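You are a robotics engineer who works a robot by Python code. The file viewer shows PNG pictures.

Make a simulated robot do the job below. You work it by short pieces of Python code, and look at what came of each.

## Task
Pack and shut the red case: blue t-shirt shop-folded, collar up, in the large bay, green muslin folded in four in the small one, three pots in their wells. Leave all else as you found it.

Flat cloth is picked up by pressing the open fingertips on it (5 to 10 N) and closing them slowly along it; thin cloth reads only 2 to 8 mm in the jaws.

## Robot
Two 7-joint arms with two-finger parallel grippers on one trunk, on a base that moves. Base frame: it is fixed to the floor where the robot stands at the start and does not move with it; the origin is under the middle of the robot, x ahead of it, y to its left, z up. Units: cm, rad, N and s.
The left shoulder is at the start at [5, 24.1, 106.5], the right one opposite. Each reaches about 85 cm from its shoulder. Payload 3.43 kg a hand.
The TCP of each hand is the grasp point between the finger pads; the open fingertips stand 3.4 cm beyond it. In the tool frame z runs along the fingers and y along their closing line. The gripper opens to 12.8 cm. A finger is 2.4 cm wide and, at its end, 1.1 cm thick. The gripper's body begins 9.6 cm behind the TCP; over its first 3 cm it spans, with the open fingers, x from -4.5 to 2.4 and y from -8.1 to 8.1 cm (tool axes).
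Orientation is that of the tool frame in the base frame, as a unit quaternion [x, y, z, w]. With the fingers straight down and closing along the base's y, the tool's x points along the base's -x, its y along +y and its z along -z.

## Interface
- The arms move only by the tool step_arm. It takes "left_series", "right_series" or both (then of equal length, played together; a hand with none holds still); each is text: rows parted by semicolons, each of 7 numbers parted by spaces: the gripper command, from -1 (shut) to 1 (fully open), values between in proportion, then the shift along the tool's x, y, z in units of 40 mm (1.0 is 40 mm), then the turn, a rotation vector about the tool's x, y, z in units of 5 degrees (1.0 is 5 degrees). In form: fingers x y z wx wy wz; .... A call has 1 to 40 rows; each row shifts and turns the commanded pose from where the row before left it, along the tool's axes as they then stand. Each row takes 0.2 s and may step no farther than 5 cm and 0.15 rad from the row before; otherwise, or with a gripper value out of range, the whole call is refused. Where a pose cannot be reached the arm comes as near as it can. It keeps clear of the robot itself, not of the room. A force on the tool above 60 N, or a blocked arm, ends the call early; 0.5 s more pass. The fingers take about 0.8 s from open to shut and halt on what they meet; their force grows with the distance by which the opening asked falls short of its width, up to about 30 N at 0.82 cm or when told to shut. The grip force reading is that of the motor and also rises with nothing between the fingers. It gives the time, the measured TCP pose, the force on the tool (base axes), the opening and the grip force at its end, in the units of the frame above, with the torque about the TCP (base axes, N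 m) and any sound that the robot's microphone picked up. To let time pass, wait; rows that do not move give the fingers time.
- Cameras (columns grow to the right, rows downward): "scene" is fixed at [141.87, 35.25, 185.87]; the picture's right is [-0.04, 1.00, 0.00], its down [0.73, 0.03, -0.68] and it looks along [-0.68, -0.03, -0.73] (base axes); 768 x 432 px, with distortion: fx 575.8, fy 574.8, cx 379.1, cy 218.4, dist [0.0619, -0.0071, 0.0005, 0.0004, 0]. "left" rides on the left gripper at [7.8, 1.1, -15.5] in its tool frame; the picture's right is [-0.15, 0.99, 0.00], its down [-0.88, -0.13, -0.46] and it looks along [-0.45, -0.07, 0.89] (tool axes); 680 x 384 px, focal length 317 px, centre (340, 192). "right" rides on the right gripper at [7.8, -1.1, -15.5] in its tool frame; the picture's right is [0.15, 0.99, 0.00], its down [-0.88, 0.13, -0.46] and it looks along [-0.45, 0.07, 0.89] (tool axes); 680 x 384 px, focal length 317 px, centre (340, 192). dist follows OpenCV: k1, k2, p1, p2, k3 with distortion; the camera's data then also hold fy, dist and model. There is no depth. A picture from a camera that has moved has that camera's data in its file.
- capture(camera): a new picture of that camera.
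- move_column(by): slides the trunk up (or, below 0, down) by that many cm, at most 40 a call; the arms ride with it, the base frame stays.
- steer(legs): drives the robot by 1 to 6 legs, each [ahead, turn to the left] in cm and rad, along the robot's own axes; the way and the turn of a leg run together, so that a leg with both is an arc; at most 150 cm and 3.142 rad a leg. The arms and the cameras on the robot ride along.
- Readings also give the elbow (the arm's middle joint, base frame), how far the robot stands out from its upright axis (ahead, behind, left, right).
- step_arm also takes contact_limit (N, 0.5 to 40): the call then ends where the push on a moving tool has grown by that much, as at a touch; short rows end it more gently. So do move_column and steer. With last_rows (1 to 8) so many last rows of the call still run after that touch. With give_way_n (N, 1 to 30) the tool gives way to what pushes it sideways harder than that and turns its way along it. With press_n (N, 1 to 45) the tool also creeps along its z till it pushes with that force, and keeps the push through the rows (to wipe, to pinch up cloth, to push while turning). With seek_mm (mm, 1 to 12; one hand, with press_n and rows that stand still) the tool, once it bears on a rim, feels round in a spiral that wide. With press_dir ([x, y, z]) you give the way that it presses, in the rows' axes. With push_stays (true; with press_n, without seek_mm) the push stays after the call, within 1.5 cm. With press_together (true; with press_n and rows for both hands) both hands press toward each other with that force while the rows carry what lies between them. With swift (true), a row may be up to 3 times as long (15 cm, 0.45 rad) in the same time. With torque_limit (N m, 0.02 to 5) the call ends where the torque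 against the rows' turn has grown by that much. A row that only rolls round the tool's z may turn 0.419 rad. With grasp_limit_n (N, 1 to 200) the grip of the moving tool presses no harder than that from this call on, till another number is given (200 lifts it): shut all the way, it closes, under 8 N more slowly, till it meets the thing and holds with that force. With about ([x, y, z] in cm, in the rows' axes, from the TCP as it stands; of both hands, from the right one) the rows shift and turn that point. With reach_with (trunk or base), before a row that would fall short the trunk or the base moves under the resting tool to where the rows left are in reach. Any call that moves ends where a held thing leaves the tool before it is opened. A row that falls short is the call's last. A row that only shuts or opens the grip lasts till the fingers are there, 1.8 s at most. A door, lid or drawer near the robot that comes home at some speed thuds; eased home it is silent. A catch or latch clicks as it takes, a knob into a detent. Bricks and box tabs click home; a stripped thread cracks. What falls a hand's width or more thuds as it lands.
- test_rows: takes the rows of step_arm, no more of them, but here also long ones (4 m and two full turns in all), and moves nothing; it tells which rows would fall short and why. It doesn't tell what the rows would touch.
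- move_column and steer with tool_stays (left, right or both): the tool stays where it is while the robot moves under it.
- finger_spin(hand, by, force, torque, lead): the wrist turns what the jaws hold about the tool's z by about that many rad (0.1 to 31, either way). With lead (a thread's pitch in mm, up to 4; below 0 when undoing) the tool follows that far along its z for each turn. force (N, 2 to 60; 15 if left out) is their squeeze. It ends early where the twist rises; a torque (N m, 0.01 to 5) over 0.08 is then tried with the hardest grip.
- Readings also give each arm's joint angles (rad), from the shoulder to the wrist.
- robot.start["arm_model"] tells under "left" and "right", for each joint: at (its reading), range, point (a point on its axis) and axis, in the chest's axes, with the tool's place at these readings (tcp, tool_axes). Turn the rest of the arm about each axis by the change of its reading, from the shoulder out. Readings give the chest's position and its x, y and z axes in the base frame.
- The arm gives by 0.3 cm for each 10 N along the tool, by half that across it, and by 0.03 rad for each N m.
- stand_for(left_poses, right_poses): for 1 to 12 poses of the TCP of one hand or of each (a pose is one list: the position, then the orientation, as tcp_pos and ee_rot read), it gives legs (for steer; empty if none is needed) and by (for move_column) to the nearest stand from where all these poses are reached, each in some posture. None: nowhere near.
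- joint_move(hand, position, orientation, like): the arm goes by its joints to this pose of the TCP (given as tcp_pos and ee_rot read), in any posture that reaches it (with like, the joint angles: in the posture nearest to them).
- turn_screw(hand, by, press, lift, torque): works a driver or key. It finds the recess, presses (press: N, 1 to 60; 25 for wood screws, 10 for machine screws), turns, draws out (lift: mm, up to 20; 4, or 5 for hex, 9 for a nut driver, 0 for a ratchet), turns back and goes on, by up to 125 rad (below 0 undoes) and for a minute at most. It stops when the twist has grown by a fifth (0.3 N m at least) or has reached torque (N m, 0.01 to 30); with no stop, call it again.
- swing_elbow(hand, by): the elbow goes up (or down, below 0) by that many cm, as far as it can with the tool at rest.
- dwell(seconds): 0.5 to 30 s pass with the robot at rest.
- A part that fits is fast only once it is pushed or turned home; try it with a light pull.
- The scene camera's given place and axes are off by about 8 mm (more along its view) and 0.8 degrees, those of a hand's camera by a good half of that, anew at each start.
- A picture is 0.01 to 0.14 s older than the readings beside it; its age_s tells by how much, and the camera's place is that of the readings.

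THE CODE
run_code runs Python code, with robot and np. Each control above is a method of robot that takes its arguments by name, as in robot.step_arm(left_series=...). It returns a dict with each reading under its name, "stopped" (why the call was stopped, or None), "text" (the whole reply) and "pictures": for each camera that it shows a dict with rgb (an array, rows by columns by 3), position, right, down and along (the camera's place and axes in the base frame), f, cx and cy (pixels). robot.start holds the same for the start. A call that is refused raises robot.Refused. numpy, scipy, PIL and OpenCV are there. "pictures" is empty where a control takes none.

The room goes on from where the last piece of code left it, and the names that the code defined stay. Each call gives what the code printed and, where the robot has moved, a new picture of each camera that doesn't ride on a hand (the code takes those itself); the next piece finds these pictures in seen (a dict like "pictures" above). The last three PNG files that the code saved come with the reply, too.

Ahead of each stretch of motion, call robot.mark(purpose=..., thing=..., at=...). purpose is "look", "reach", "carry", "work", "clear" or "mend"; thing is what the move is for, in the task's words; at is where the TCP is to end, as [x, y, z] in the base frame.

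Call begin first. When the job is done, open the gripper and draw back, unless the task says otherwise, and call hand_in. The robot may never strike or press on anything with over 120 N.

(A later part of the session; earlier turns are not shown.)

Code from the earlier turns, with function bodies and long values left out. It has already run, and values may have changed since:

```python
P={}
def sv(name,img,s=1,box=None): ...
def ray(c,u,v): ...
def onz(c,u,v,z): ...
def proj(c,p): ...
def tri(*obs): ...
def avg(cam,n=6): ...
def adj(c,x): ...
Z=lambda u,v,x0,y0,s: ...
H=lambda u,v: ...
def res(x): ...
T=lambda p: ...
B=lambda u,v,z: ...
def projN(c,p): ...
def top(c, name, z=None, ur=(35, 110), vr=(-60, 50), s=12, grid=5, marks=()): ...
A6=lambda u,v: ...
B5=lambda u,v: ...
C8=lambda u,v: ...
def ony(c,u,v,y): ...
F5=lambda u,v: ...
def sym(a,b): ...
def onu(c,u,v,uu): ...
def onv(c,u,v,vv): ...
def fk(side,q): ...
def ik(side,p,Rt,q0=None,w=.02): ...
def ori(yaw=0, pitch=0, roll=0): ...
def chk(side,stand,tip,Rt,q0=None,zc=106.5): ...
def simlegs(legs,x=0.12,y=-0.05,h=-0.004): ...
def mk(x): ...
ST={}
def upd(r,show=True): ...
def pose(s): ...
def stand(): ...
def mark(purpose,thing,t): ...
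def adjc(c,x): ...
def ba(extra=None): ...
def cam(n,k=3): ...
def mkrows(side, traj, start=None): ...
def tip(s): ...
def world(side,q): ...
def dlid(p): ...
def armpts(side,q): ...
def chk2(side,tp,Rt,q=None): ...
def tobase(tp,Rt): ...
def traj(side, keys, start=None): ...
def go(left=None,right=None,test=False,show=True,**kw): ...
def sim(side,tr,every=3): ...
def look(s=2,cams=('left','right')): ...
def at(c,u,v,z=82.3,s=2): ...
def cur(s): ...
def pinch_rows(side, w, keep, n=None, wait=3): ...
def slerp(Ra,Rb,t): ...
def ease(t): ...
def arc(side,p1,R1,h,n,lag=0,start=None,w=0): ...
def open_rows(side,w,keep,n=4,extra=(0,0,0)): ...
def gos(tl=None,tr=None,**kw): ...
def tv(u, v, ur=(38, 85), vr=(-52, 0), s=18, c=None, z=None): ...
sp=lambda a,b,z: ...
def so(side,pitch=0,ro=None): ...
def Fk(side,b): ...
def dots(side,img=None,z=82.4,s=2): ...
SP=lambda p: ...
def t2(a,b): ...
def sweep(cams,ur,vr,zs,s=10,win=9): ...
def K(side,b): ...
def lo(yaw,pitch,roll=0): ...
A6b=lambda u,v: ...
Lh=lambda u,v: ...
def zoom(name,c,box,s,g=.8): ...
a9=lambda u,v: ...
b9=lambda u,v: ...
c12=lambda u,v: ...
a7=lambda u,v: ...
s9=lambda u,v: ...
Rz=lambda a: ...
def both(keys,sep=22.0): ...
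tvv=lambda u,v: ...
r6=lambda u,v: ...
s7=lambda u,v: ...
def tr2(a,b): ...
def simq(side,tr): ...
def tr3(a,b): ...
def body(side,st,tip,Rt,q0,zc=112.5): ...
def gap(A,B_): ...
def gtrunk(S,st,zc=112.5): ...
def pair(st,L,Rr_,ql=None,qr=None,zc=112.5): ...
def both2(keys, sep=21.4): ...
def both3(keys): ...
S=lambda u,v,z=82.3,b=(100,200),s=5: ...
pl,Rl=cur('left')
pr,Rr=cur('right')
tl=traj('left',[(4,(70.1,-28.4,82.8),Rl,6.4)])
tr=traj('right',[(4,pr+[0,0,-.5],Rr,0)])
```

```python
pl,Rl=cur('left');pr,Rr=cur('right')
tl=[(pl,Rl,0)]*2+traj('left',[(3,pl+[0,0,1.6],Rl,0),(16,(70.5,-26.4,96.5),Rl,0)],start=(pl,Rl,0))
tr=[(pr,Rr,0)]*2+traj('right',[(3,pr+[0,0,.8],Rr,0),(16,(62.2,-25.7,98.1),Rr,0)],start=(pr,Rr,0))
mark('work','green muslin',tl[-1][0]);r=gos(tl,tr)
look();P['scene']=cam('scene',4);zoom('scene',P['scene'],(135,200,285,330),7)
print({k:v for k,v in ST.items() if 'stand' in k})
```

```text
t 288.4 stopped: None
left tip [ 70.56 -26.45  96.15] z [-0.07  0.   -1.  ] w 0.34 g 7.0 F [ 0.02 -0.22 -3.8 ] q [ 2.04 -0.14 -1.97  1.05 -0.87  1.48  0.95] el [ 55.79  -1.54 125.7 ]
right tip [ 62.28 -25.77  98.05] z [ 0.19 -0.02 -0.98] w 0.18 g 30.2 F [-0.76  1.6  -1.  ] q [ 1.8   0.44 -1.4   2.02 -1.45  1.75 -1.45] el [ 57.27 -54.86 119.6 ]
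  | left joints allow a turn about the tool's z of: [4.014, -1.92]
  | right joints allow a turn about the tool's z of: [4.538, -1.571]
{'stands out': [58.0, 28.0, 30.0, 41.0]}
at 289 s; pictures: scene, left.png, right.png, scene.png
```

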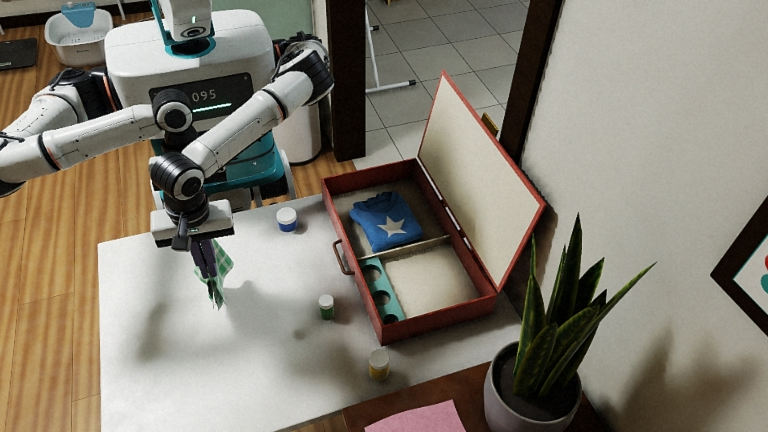

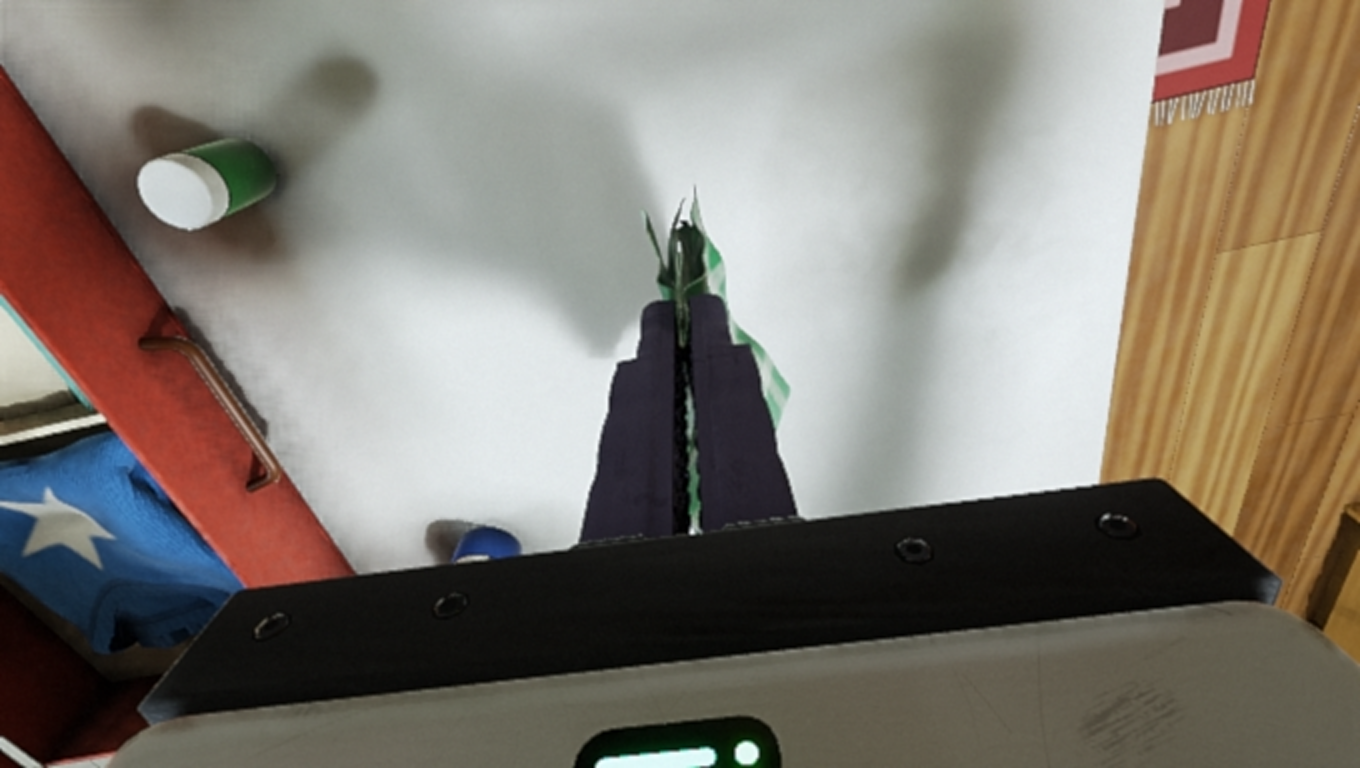

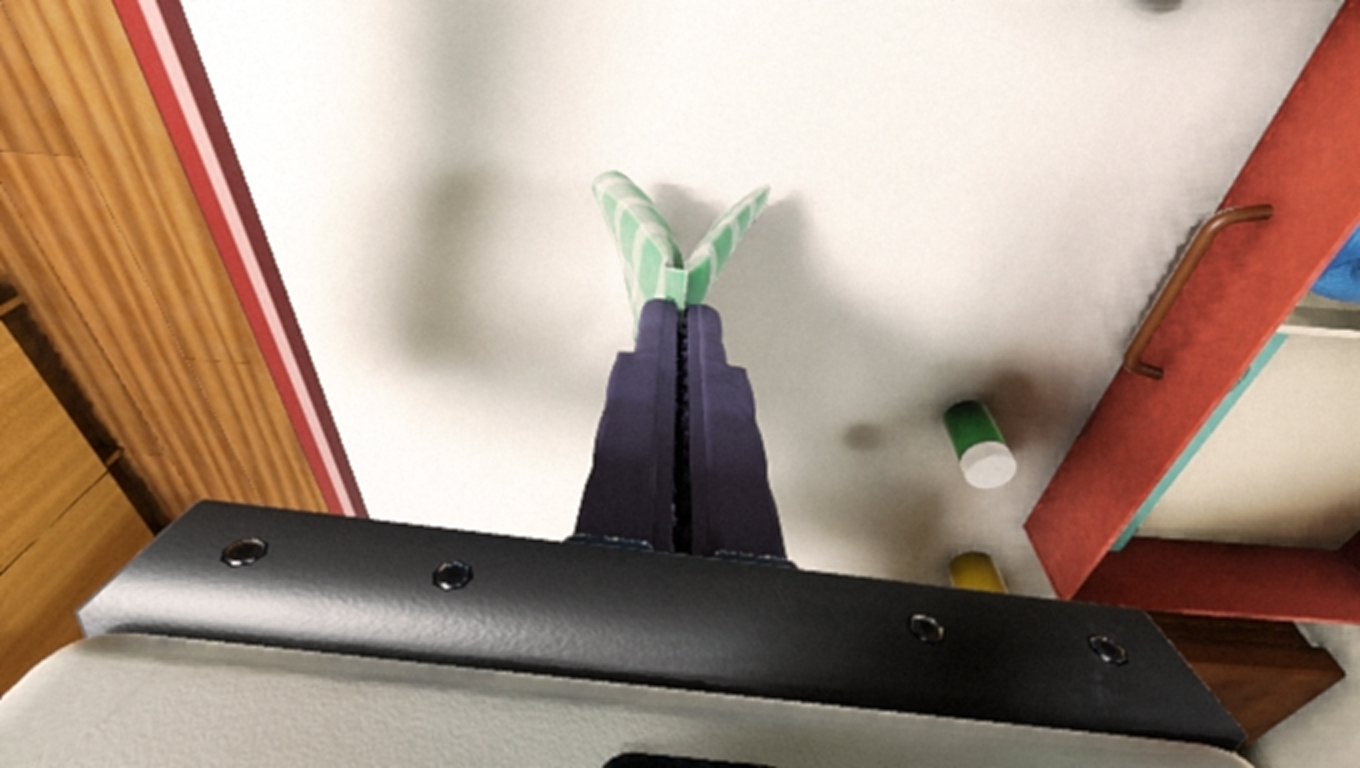

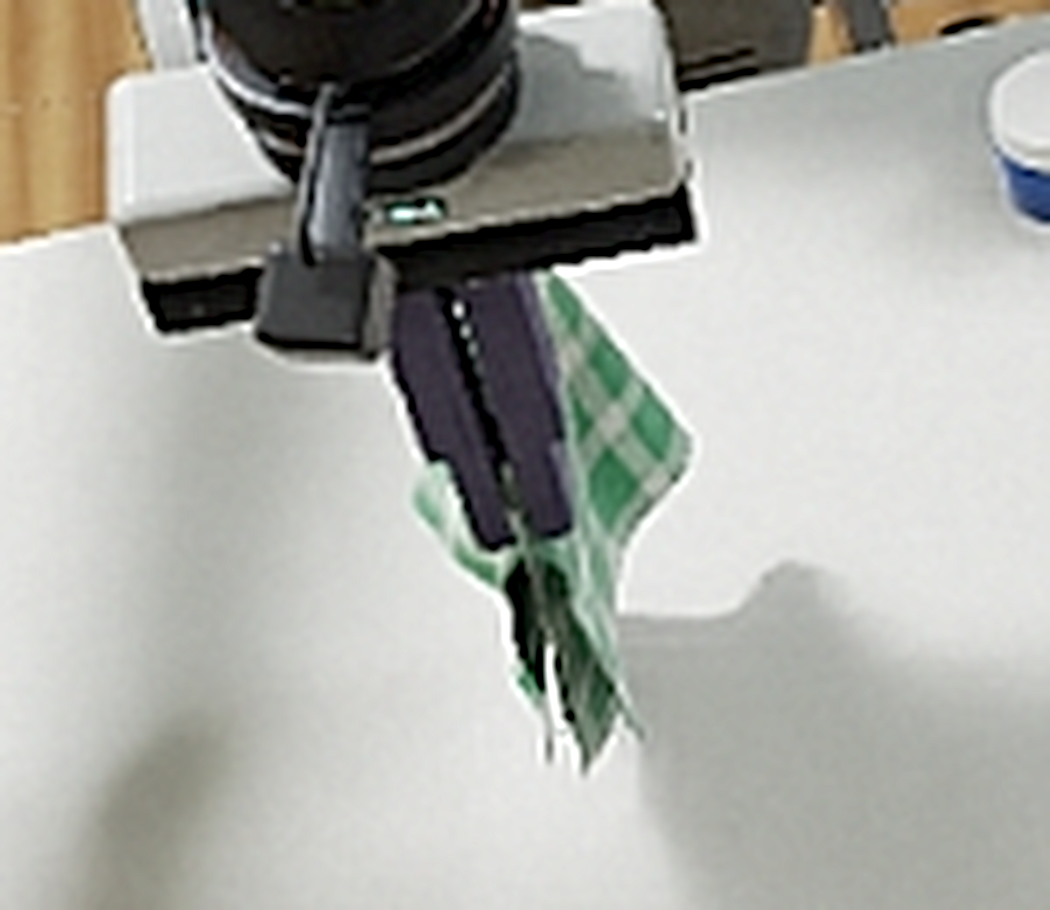

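```python
ql=ST['left_joint angles'];qr=ST['right_joint angles']
for st in [(23.5,-19.76,1.2),(23.5,-19.76,7),(23.2,-19.8,11),(22.5,-19.9,15)]:
  print('stand',st)
  for (vr,zr,vl,zl,rl,rr) in[(19.5,101,20.5,99.8,45,55),(19.5,94,20.5,92.8,45,55),(13,85.3,14.2,84.3,40,42)]:
    pair(st,((81,vl,zl),ori(180,2,rl)),((72.7,vr,zr),ori(0,17,rr)),ql=ql,qr=[1.5,0,-1.5,1,-1.8,1,-1.4])
```

```text
stand (23.5, -19.76, 1.2)
L [ 2.16  0.29 -2.52  1.2  -1.43  1.58  0.56] 0.0 R [ 1.6  -0.35 -1.49  1.01 -1.81  0.68 -1.51] 0.0 gap 0.9 lid 8.2 9.5 trunk 5.7 -1.5 elL [ 53.67  12.64 127.95] elR [ 57.13 -30.63 113.54]
L [ 2.04  0.29 -2.52  1.23 -1.49  1.51  0.67] 0.0 R [ 1.43 -0.35 -1.51  1.   -1.97  0.62 -1.5 ] 0.0 gap 2.0 lid 7.0 8.2 trunk 6.1 -1.6 elL [ 55.34  12.91 124.58] elR [ 56.89 -30.65 108.59]
L [ 1.89  0.18 -2.52  1.16 -1.41  1.41  0.79] 0.0 R [ 1.39 -0.26 -1.62  1.11 -2.    0.75 -1.5 ] 0.0 gap 1.0 lid 13.1 14.0 trunk 4.8 -0.8 elL [ 57.59   9.41 120.54] elR [ 57.78 -33.39 107.08]
stand (23.5, -19.76, 7)
L [ 2.1   0.12 -2.52  1.03 -1.36  1.55  0.48] 0.0 R [ 1.56 -0.21 -1.43  1.15 -1.97  0.75 -1.38] 0.0 gap 0.3 lid 8.2 9.5 trunk 3.5 0.0 elL [ 52.51  10.56 126.76] elR [ 60.07 -31.13 112.31]
L [ 1.98  0.12 -2.52  1.06 -1.42  1.48  0.59] 0.0 R [ 1.42 -0.2  -1.5   1.15 -2.1   0.66 -1.35] 0.0 gap 1.4 lid 7.0 8.2 trunk 3.9 -0.1 elL [ 53.96  10.95 123.39] elR [ 59.82 -31.29 108.23]
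L [ 1.83  0.01 -2.52  0.99 -1.36  1.4   0.69] 0.0 R [ 1.39 -0.11 -1.61  1.25 -2.09  0.78 -1.37] 0.0 gap 0.0 lid 13.1 14.0 trunk 2.8 0.9 elL [ 55.77   7.75 118.96] elR [ 60.57 -33.93 106.99]
stand (23.2, -19.8, 11)
L [ 2.03  0.01 -2.49  0.87 -1.36  1.57  0.4 ] 0.0 R [ 1.55 -0.11 -1.43  1.23 -2.02  0.77 -1.31] 0.0 gap -0.7 lid 8.2 9.5 trunk 2.2 1.1 elL [ 51.65   9.22 124.91] elR [ 61.68 -31.32 112.14]
L [ 1.93  0.   -2.52  0.9  -1.39  1.48  0.5 ] 0.0 R [ 1.41 -0.11 -1.49  1.23 -2.16  0.69 -1.28] 0.0 gap 0.6 lid 7.0 8.2 trunk 2.5 1.1 elL [ 52.8    9.39 121.79] elR [ 61.38 -31.5  107.86]
L [ 1.77 -0.1  -2.5   0.81 -1.35  1.43  0.6 ] 0.0 R [ 1.39 -0.02 -1.6   1.32 -2.14  0.81 -1.31] 0.0 gap -0.9 lid 13.1 14.0 trunk 1.5 2.1 elL [ 54.21   6.5  116.95] elR [ 62.07 -34.12 106.83]
stand (22.5, -19.9, 15)
L [ 1.93 -0.13 -2.47  0.61 -1.36  1.59  0.27] 0.0 R [ 1.54 -0.02 -1.42  1.3  -2.06  0.79 -1.26] 0.0 gap -2.6 lid 8.2 9.5 trunk 0.6 2.3 elL [ 50.65   7.02 121.77] elR [ 62.8  -31.39 111.94]
L [ 1.83 -0.13 -2.5   0.65 -1.38  1.5   0.37] 0.0 R [ 1.4  -0.02 -1.47  1.29 -2.21  0.71 -1.23] 0.0 gap -1.1 lid 7.0 8.2 trunk 1.0 2.2 elL [ 51.4    7.35 118.79] elR [ 62.45 -31.59 107.55]
L [ 1.65 -0.24 -2.48  0.52 -1.36  1.46  0.44] 0.0 R [ 1.38  0.07 -1.59  1.38 -2.17  0.82 -1.27] 0.0 gap -3.2 lid 13.1 14.0 trunk -0.1 3.3 elL [ 52.14   4.16 113.43] elR [ 63.1  -34.21 106.7 ]
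at 289 s; pictures: none, as the robot has not moved
```

```python
def pair2(st,L,Rr_,ql,qr,zc=112.5):
    a=body('left',st,*L,ql,zc);b=body('right',st,*Rr_,qr,zc)
    A=a[3][:-4];B_=b[3][:-4]
    return dict(eL=a[1],eR=b[1],gap=round(gap(A,B_),1),lid=round((dlid(a[3][:,:3])-a[3][:,3]).min(),1),q2R=round(b[0][1],2),q3L=round(a[0][2],2),q6L=round(a[0][5],2),trR=round(gtrunk(b[3],st,zc),1))
st=stand()
for rl,pL,rr,pR in[(45,2,55,17),(35,2,58,17),(30,2,60,20),(30,5,60,25),(35,0,62,12),(25,0,60,12)]:
    print(rl,pL,rr,pR,pair2(st,((81,19.5,93),ori(180,pL,rl)),((72.7,18.5,94),ori(0,pR,rr)),ql,[1.5,0,-1.5,1,-1.8,1,-1.4]))
for rl,pL,rr,pR in[(40,2,42,17),(33,2,44,17),(33,0,44,22),(30,0,45,20),(36,-3,44,20)]:
    print(rl,pL,rr,pR,pair2(st,((81,14.2,84.3),ori(180,pL,rl)),((72.7,13,85.3),ori(0,pR,rr)),ql,[1.5,0,-1.5,1,-1.8,1,-1.4]))
print('now',pair2(st,cur('left'),cur('right'),ql,qr))
```

```text
45 2 55 17 {'eL': np.float64(0.0), 'eR': np.float64(0.0), 'gap': np.float64(2.1), 'lid': np.float64(8.0), 'q2R': np.float64(-0.31), 'q3L': np.float64(-2.52), 'q6L': np.float64(1.51), 'trR': np.float64(-1.2)}
35 2 58 17 {'eL': np.float64(0.0), 'eR': np.float64(0.0), 'gap': np.float64(2.9), 'lid': np.float64(7.9), 'q2R': np.float64(-0.28), 'q3L': np.float64(-2.52), 'q6L': np.float64(1.43), 'trR': np.float64(-1.0)}
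30 2 60 20 {'eL': np.float64(0.0), 'eR': np.float64(0.0), 'gap': np.float64(3.7), 'lid': np.float64(7.8), 'q2R': np.float64(-0.27), 'q3L': np.float64(-2.48), 'q6L': np.float64(1.41), 'trR': np.float64(-1.0)}
30 5 60 25 {'eL': np.float64(0.0), 'eR': np.float64(0.0), 'gap': np.float64(4.2), 'lid': np.float64(7.8), 'q2R': np.float64(-0.29), 'q3L': np.float64(-2.5), 'q6L': np.float64(1.36), 'trR': np.float64(-1.4)}
35 0 62 12 {'eL': np.float64(0.0), 'eR': np.float64(0.0), 'gap': np.float64(2.2), 'lid': np.float64(7.9), 'q2R': np.float64(-0.26), 'q3L': np.float64(-2.51), 'q6L': np.float64(1.46), 'trR': np.float64(-0.9)}
25 0 60 12 {'eL': np.float64(0.0), 'eR': np.float64(0.0), 'gap': np.float64(2.2), 'lid': np.float64(7.7), 'q2R': np.float64(-0.27), 'q3L': np.float64(-2.43), 'q6L': np.float64(1.45), 'trR': np.float64(-1.0)}
40 2 42 17 {'eL': np.float64(0.0), 'eR': np.float64(0.0), 'gap': np.float64(1.0), 'lid': np.float64(13.1), 'q2R': np.float64(-0.25), 'q3L': np.float64(-2.52), 'q6L': np.float64(1.41), 'trR': np.float64(-0.7)}
33 2 44 17 {'eL': np.float64(0.0), 'eR': np.float64(0.0), 'gap': np.float64(2.9), 'lid': np.float64(13.0), 'q2R': np.float64(-0.23), 'q3L': np.float64(-2.52), 'q6L': np.float64(1.33), 'trR': np.float64(-0.5)}
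33 0 44 22 {'eL': np.float64(0.0), 'eR': np.float64(0.0), 'gap': np.float64(4.7), 'lid': np.float64(13.0), 'q2R': np.float64(-0.24), 'q3L': np.float64(-2.5), 'q6L': np.float64(1.37), 'trR': np.float64(-0.6)}
30 0 45 20 {'eL': np.float64(0.0), 'eR': np.float64(0.0), 'gap': np.float64(4.3), 'lid': np.float64(12.9), 'q2R': np.float64(-0.22), 'q3L': np.float64(-2.48), 'q6L': np.float64(1.35), 'trR': np.float64(-0.5)}
36 -3 44 20 {'eL': np.float64(0.0), 'eR': np.float64(0.0), 'gap': np.float64(4.2), 'lid': np.float64(13.0), 'q2R': np.float64(-0.23), 'q3L': np.float64(-2.51), 'q6L': np.float64(1.44), 'trR': np.float64(-0.6)}
now {'eL': np.float64(0.0), 'eR': np.float64(0.0), 'gap': np.float64(1.9), 'lid': np.float64(25.3), 'q2R': np.float64(0.45), 'q3L': np.float64(-1.97), 'q6L': np.float64(1.48), 'trR': np.float64(7.9)}
at 289 s; pictures: none, as the robot has not moved
```

```python
def both4(keys):
    # key: row, (u of right tip, ridge v, ridge z), yaw, left roll, right roll, left pitch, right pitch
    L=[];Rr_=[]
    for k in keys:
        Q=Rz(k[2]);c=np.array(k[1],float);dr=lambda a:np.array([0,np.sin(np.radians(a)),-np.cos(np.radians(a))])
        L.append((k[0],c+Q@(np.array([8.3,0,0])+3.4*dr(k[3])),Q@ori(180,k[5],k[3]),0));Rr_.append((k[0],c+Q@(1.5*dr(k[4])),Q@ori(0,k[6],k[4]),0))
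    return traj('left',L),traj('right',Rr_)
tl,tr=both4([(9,(65.5,-16,103),-3,8,18,-3,14),(18,(70.5,0,104),-1,22,40,-2,17),(28,(72.7,14.5,99.5),0,33,56,-1,19)])
m=simq('left',tl);print(m,simq('right',tr))
for i in range(0,28,4): print(i,pair2(st,tl[i][:2],tr[i][:2],ql,[1.5,0,-1.5,1.4,-1.8,1,-1.4]))
go(tl,tr,test=True)
```

```text
(array([22.99,  7.64]), 'left 27 [81.   16.35 96.65] [ 2.09  0.31 -2.4   1.11 -1.32  1.59  0.53] 0.0 [ 54.56  13.19 126.13] [22.99  7.64]') (array([37.09, 10.89]), 'right 27 [72.7  15.74 98.66] [ 1.44 -0.21 -1.4   1.25 -2.11  0.75 -1.38] 0.0 [ 58.54 -34.74 109.02] [37.09 10.89]')
0 {'eL': np.float64(0.0), 'eR': np.float64(0.0), 'gap': np.float64(2.0), 'lid': np.float64(25.3), 'q2R': np.float64(0.46), 'q3L': np.float64(-1.97), 'q6L': np.float64(1.49), 'trR': np.float64(8.0)}
4 {'eL': np.float64(0.0), 'eR': np.float64(0.0), 'gap': np.float64(2.9), 'lid': np.float64(24.8), 'q2R': np.float64(0.43), 'q3L': np.float64(-1.99), 'q6L': np.float64(1.55), 'trR': np.float64(7.7)}
8 {'eL': np.float64(0.0), 'eR': np.float64(0.0), 'gap': np.float64(2.3), 'lid': np.float64(24.1), 'q2R': np.float64(0.38), 'q3L': np.float64(-2.04), 'q6L': np.float64(1.62), 'trR': np.float64(7.0)}
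12 {'eL': np.float64(0.0), 'eR': np.float64(0.0), 'gap': np.float64(1.7), 'lid': np.float64(23.2), 'q2R': np.float64(0.28), 'q3L': np.float64(-2.11), 'q6L': np.float64(1.67), 'trR': np.float64(5.9)}
16 {'eL': np.float64(0.0), 'eR': np.float64(0.0), 'gap': np.float64(1.2), 'lid': np.float64(22.1), 'q2R': np.float64(0.15), 'q3L': np.float64(-2.21), 'q6L': np.float64(1.7), 'trR': np.float64(4.3)}
20 {'eL': np.float64(0.0), 'eR': np.float64(0.0), 'gap': np.float64(1.3), 'lid': np.float64(20.7), 'q2R': np.float64(0.01), 'q3L': np.float64(-2.31), 'q6L': np.float64(1.67), 'trR': np.float64(2.6)}
24 {'eL': np.float64(0.0), 'eR': np.float64(0.0), 'gap': np.float64(2.0), 'lid': np.float64(13.9), 'q2R': np.float64(-0.15), 'q3L': np.float64(-2.42), 'q6L': np.float64(1.59), 'trR': np.float64(0.7)}
every row is in reach
at 289 s; pictures: scene
```

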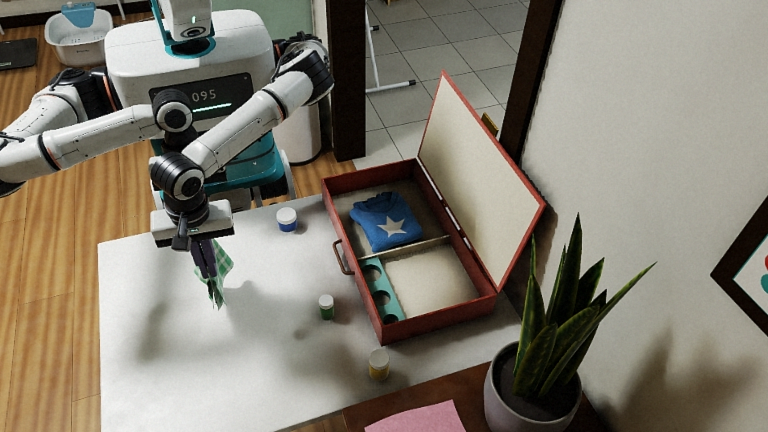

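```python
tl,tr=both4([(9,(65.5,-16,103),-3,7,18,-4,16),(18,(70.5,0,104),-1,20,40,-3,20),(28,(72.7,14.5,99.5),0,33,56,-1,20)])
mark('carry','green muslin',tl[-1][0]);r=gos(tl,tr)
look();P['scene']=cam('scene',4);zoom('scene',P['scene'],(320,170,500,340),6)
```

```text
t 294.6 stopped: None
left tip [81.08 16.38 96.49] z [-0.02  0.54 -0.84] w 0.34 g 7.0 F [-0.33 -0.84 -0.6 ] q [ 2.04  0.37 -2.27  1.12 -1.43  1.66  0.54] el [ 54.96  14.51 124.7 ]
right tip [72.68 15.78 98.86] z [ 0.34  0.78 -0.52] w 0.18 g 29.8 F [ 0.39 -1.45  2.6 ] q [ 1.44 -0.22 -1.41  1.26 -2.14  0.75 -1.34] el [ 58.52 -34.7  109.  ]
  | left joints allow a turn about the tool's z of: [3.491, -2.443]
  | right joints allow a turn about the tool's z of: [1.222, -1.92]
at 295 s; pictures: scene, left.png, right.png, scene.png
```

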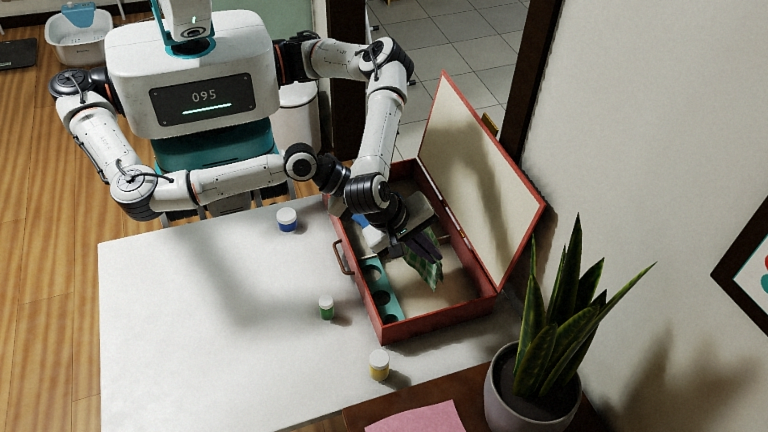

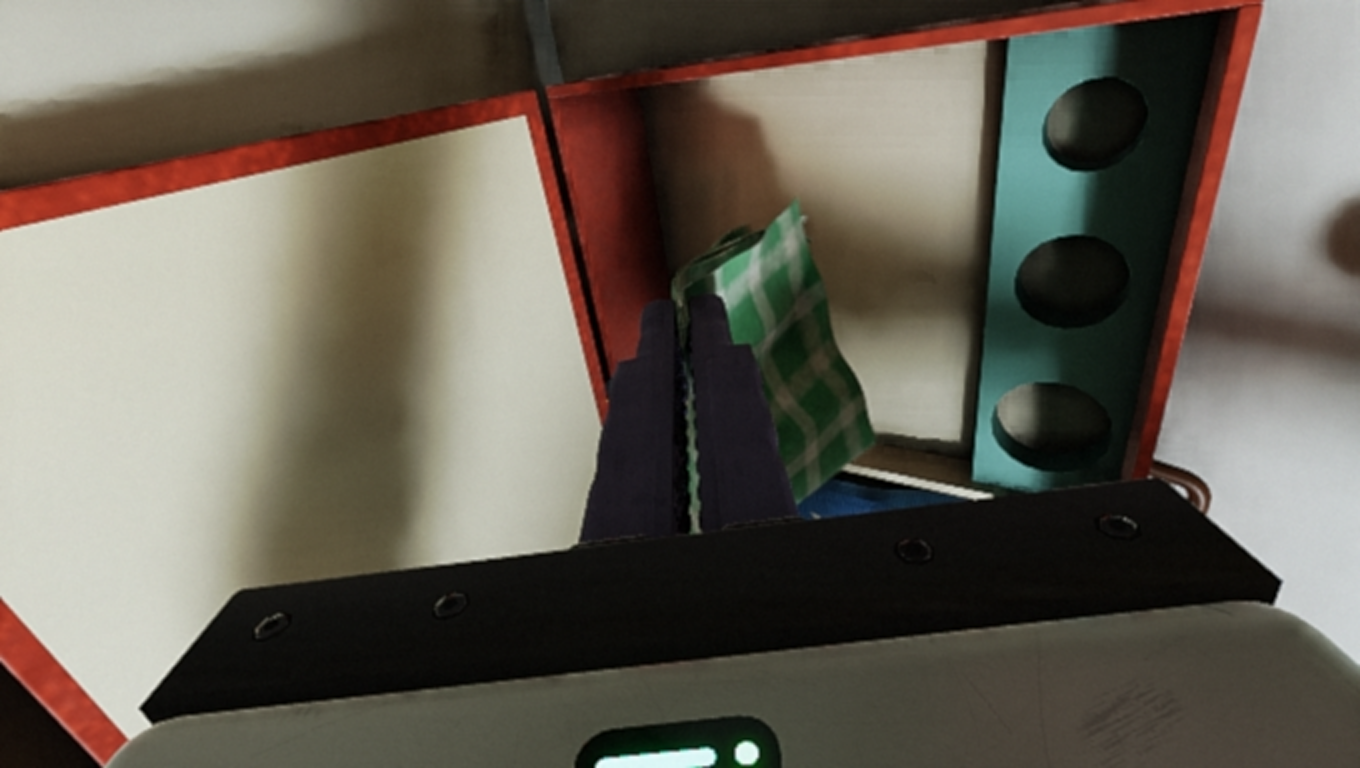

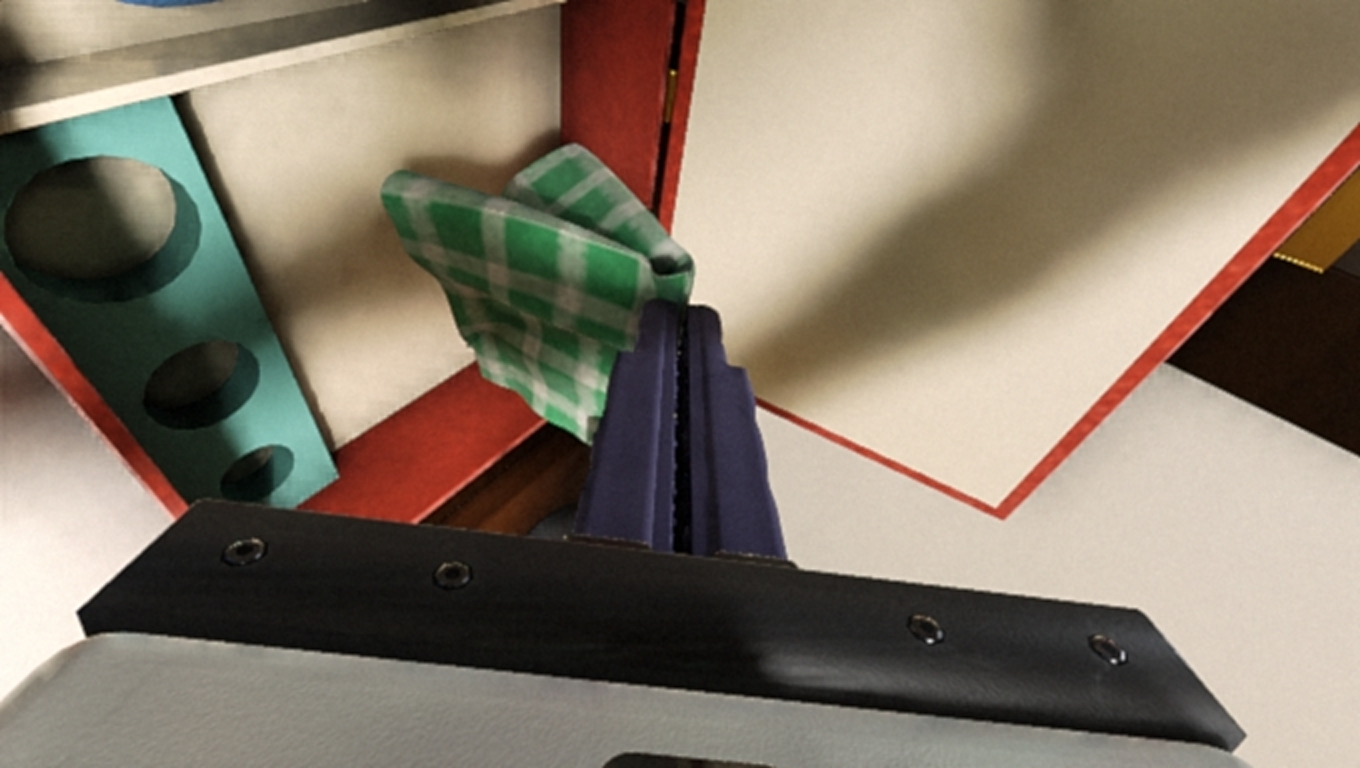

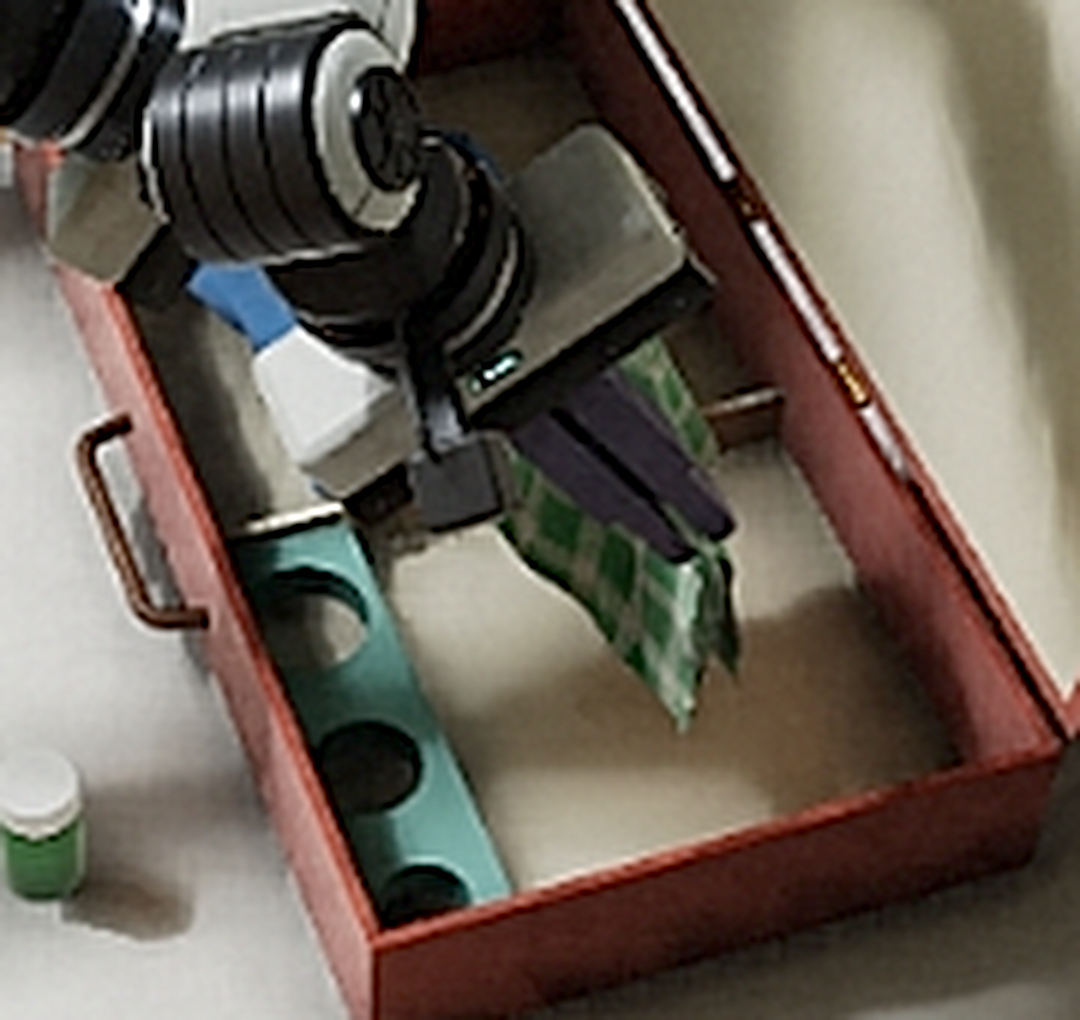

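```python
def t2(*o):
    p,e=tri(*o);return np.round(T(p),2),e
Ls=lambda u,v:(P['left'],*H(u,v));Rs_=lambda u,v:(P['right'],*H(u,v));Ss=lambda u,v:(P['scene'],*Z(u,v,320,170,6))
print('lower near',t2(Ls(875,442),Rs_(385,185)),t2(Ls(875,442),Rs_(385,185),Ss(497,525)))
print('lower far',t2(Ls(797,200),Ss(683,733)),t2(Ls(797,200),Rs_(590,443)))
print('upper near',t2(Rs_(572,143),Ss(715,460)),t2(Rs_(510,190),Ss(715,460)))
print('upper far',t2(Ls(745,226),Ss(738,680)))
print('well',at('left',1095,124,84.2),at('left',1072,281,84.2),at('left',1052,427,84.2),at('right',103,229,84.2),at('right',202,384,84.2))
```

```text
lower near (array([71.26, 13.04, 87.39]), [0.15, 0.15]) (array([71.47, 13.26, 87.07]), [0.44, 0.11, 0.41])
lower far (array([82.88, 16.08, 87.46]), [0.02, 0.02]) (array([83.79, 15.15, 93.72]), [1.79, 1.79])
upper near (array([72.23, 21.9 , 88.06]), [0.08, 0.08]) (array([73.34, 20.18, 88.16]), [1.54, 1.54])
upper far (array([81.87, 18.46, 88.06]), [0.13, 0.13])
well [84.6   5.91 84.2 ] [78.67  5.91 84.2 ] [71.7   5.86 84.2 ] [71.41  5.82 84.2 ] [78.43  5.92 84.2 ]
at 295 s; pictures: none, as the robot has not moved
```

```python
tl,tr=both4([(6,(72.7,19.3,97.5),0,40,64,-1,19),(10,(72.7,20.3,95.3),0,42,66,-1,19),(15,(72.7,17.5,93.8),0,41,62,-1,19),(21,(72.7,14.3,91.7),0,39,56,-1,20)])
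m=simq('left',tl);print(m,simq('right',tr))
for i in (5,9,14,20): print(i,pair2(st,tl[i][:2],tr[i][:2],ST['left_joint angles'],ST['right_joint angles']))
mark('carry','green muslin',tl[-1][0]);r=gos(tl,tr)
look();P['scene']=cam('scene',4);zoom('scene',P['scene'],(320,170,500,340),6)
```

```text
(array([19.21,  1.64]), 'left 20 [81.   16.44 89.06] [ 1.9   0.3  -2.33  1.12 -1.51  1.58  0.67] 0.0 [ 56.76  12.75 120.86] [20.98  6.71]') (array([31.96,  5.5 ]), 'right 20 [72.7  15.54 90.86] [ 1.3  -0.2  -1.49  1.24 -2.28  0.65 -1.31] 0.0 [ 57.75 -35.   104.57] [35.72  9.67]')
5 {'eL': np.float64(0.0), 'eR': np.float64(0.0), 'gap': np.float64(2.2), 'lid': np.float64(6.3), 'q2R': np.float64(-0.32), 'q3L': np.float64(-2.35), 'q6L': np.float64(1.62), 'trR': np.float64(-1.6)}
9 {'eL': np.float64(0.0), 'eR': np.float64(0.0), 'gap': np.float64(2.6), 'lid': np.float64(4.9), 'q2R': np.float64(-0.35), 'q3L': np.float64(-2.38), 'q6L': np.float64(1.59), 'trR': np.float64(-2.1)}
14 {'eL': np.float64(0.0), 'eR': np.float64(0.0), 'gap': np.float64(2.5), 'lid': np.float64(7.4), 'q2R': np.float64(-0.27), 'q3L': np.float64(-2.36), 'q6L': np.float64(1.59), 'trR': np.float64(-1.2)}
20 {'eL': np.float64(0.0), 'eR': np.float64(0.0), 'gap': np.float64(2.6), 'lid': np.float64(10.3), 'q2R': np.float64(-0.2), 'q3L': np.float64(-2.33), 'q6L': np.float64(1.58), 'trR': np.float64(-0.3)}
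Traceback (most recent call last):
  File "code112", line 4, in <module>
    mark('carry','green muslin',tl[-1][0]);r=gos(tl,tr)
                                             ~~~^^^^^^^
  File "code23", line 8, in gos
    if not t.startswith('every'): raise RuntimeError(t)
                                  ^^^^^^^^^^^^^^^^^^^^^
RuntimeError: right hand would fall short: row 5, 6, 7, 8, 9 (row 5: the arm would meet the robot's body; short by 0.5 cm and 0.017 rad; another posture of the arm reaches the last pose; with reach_with the robot looks for a place from which the rows are in reach)
at 295 s; pictures: scene
```

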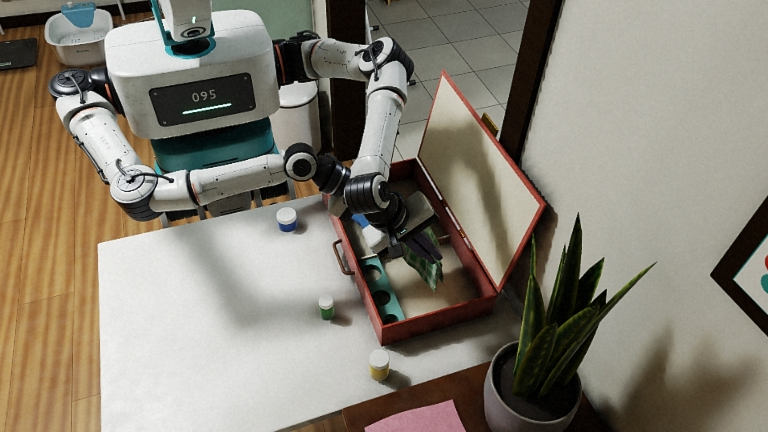

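```python
def trial(u,v,rr,pr_,rl,pl_):
    tl,tr=both4([(6,(u-.3,v-1,97.5),0,rl-2,rr-2,pl_,pr_),(10,(u,v,95.3),0,rl,rr,pl_,pr_),(15,(u,v-2.8,93.8),0,rl-1,rr-5,pl_,pr_+1),(21,(73.2,14.3,91.7),0,38,56,-1,19)])
    t=robot.test_rows(left_series=mkrows('left',tl),right_series=mkrows('right',tr))['text']
    print(u,v,rr,pr_,rl,pl_,t[:110],pair2(st,tl[9][:2],tr[9][:2],ST['left_joint angles'],ST['right_joint angles'])['gap']);return tl,tr
for a in[(73.7,20,70,16,40,-1),(73.7,19.5,70,16,40,-1),(73.7,20,72,13,38,-2),(73.2,19,68,17,40,-1),(74.2,20,72,15,38,0)]: trial(*a)
```

```text
73.7 20 70 16 40 -1 right hand would fall short: row 7, 8, 9 (row 7: the arm would meet the robot's body; short by 0.5 cm and 0.01 2.9
73.7 19.5 70 16 40 -1 right hand would fall short: row 8 (row 8: the arm would meet the robot's body; short by 0.4 cm and 0.0 rad; a 2.9
73.7 20 72 13 38 -2 right hand would fall short: row 7, 8, 9 (row 7: the arm would meet the robot's body; short by 0.6 cm and 0.01 3.0
73.2 19 68 17 40 -1 every row is in reach 2.8
74.2 20 72 15 38 0 right hand would fall short: row 7, 8, 9 (row 7: the arm would meet the robot's body; short by 0.6 cm and 0.01 3.0
at 295 s; pictures: scene
```

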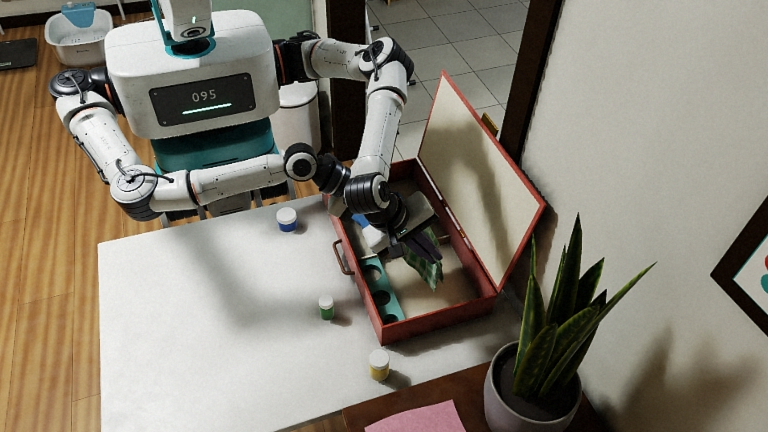

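```python
tl,tr=trial(73.2,19,68,17,40,-1)
mark('carry','green muslin',tl[-1][0]);r=gos(tl,tr)
look();P['scene']=cam('scene',4);zoom('scene',P['scene'],(320,170,500,340),6)
```

```text
73.2 19 68 17 40 -1 every row is in reach 2.8
t 299.7 stopped: None
left tip [81.47 16.38 89.02] z [-0.02  0.61 -0.79] w 0.34 g 6.5 F [ 0.09  1.04 -1.7 ] q [ 1.84  0.35 -2.2   1.11 -1.61  1.64  0.65] el [ 56.98  13.92 119.3 ]
right tip [73.2  15.5  90.87] z [ 0.33  0.78 -0.53] w 0.18 g 30.8 F [ 0.41  0.48 -0.2 ] q [ 1.35 -0.21 -1.55  1.2  -2.18  0.59 -1.33] el [ 58.15 -35.09 106.  ]
  | left joints allow a turn about the tool's z of: [3.665, -2.269]
  | right joints allow a turn about the tool's z of: [1.222, -1.745]
at 300 s; pictures: scene, left.png, right.png, scene.png
```

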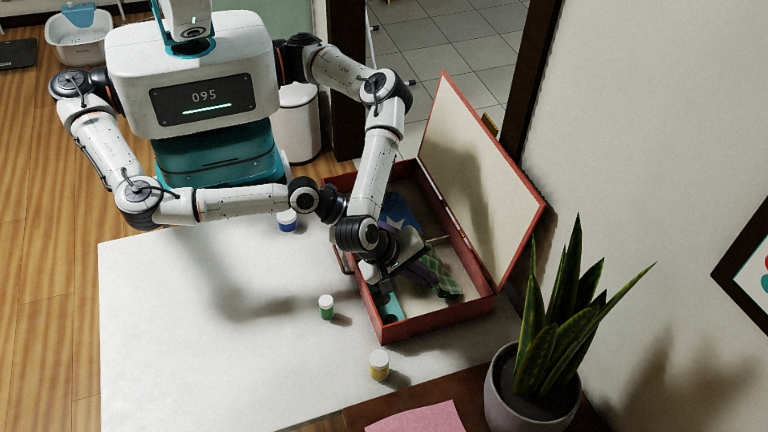

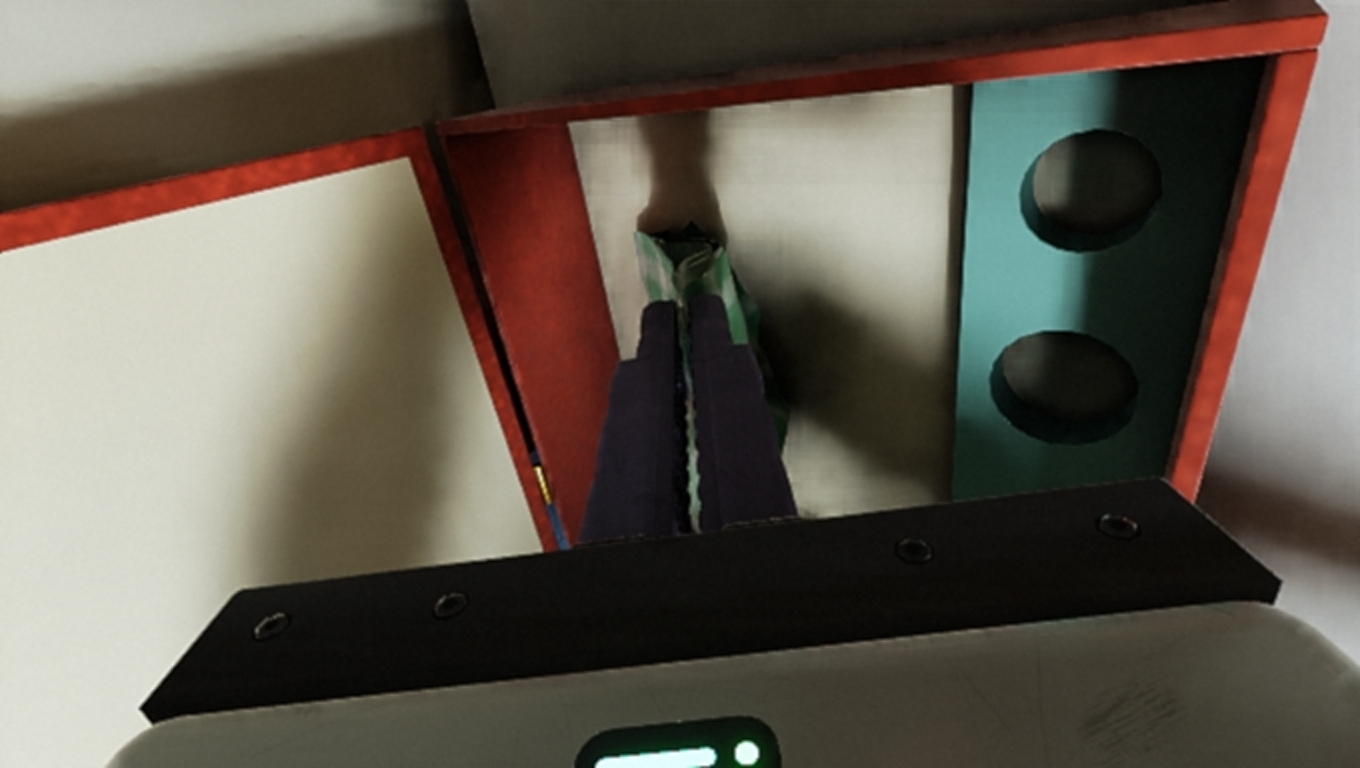

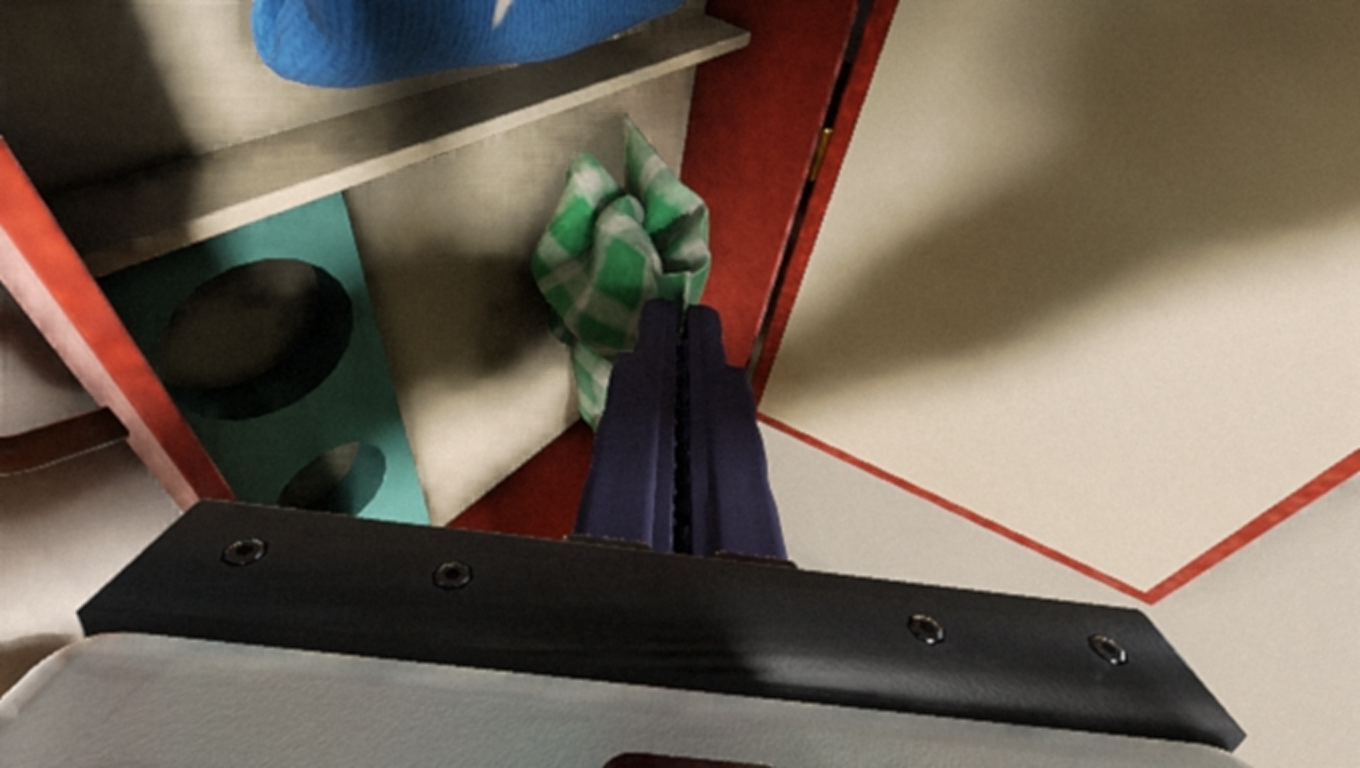

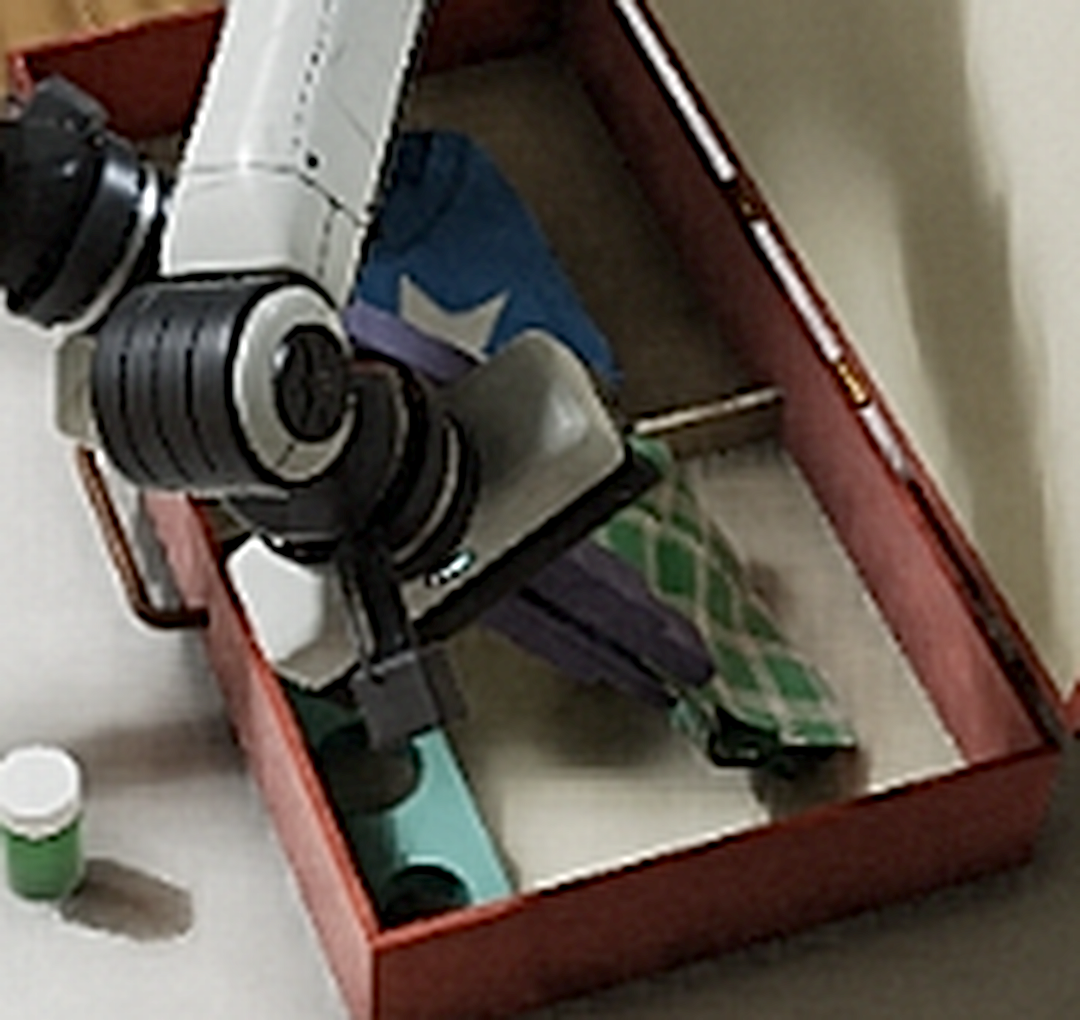

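```python
P['left']=cam('left',6);P['right']=cam('right',6)
zoom('leftz',P['left'],(290,90,420,240),7,.55);zoom('rightz',P['right'],(240,40,380,230),6,.6);zoom('scenez',P['scene'],(400,230,480,310),12,.6)
print('lower near',at('right',585,152,82.8),'upper near',at('right',627,117,82.8),'far',at('left',637,232,83),at('left',690,222,82.8),at('left',720,243,82.8),at('right',590,430,82.8))
print('floor edge',at('left',570,122,82.6),at('left',620,360,82.6),at('right',695,68,82.6),at('right',683,170,82.6))
```

```text
lower near [71.16 19.5  82.8 ] upper near [70.41 21.96 82.8 ] far [82.56 23.42 83.  ] [83.03 20.44 82.8 ] [82.18 19.02 82.8 ] [89.71 20.87 82.8 ]
floor edge [87.4  26.62 82.6 ] [75.2  26.91 82.6 ] [69.55 26.79 82.6 ] [74.58 27.11 82.6 ]
at 300 s; pictures: leftz.png, rightz.png, scenez.png
```

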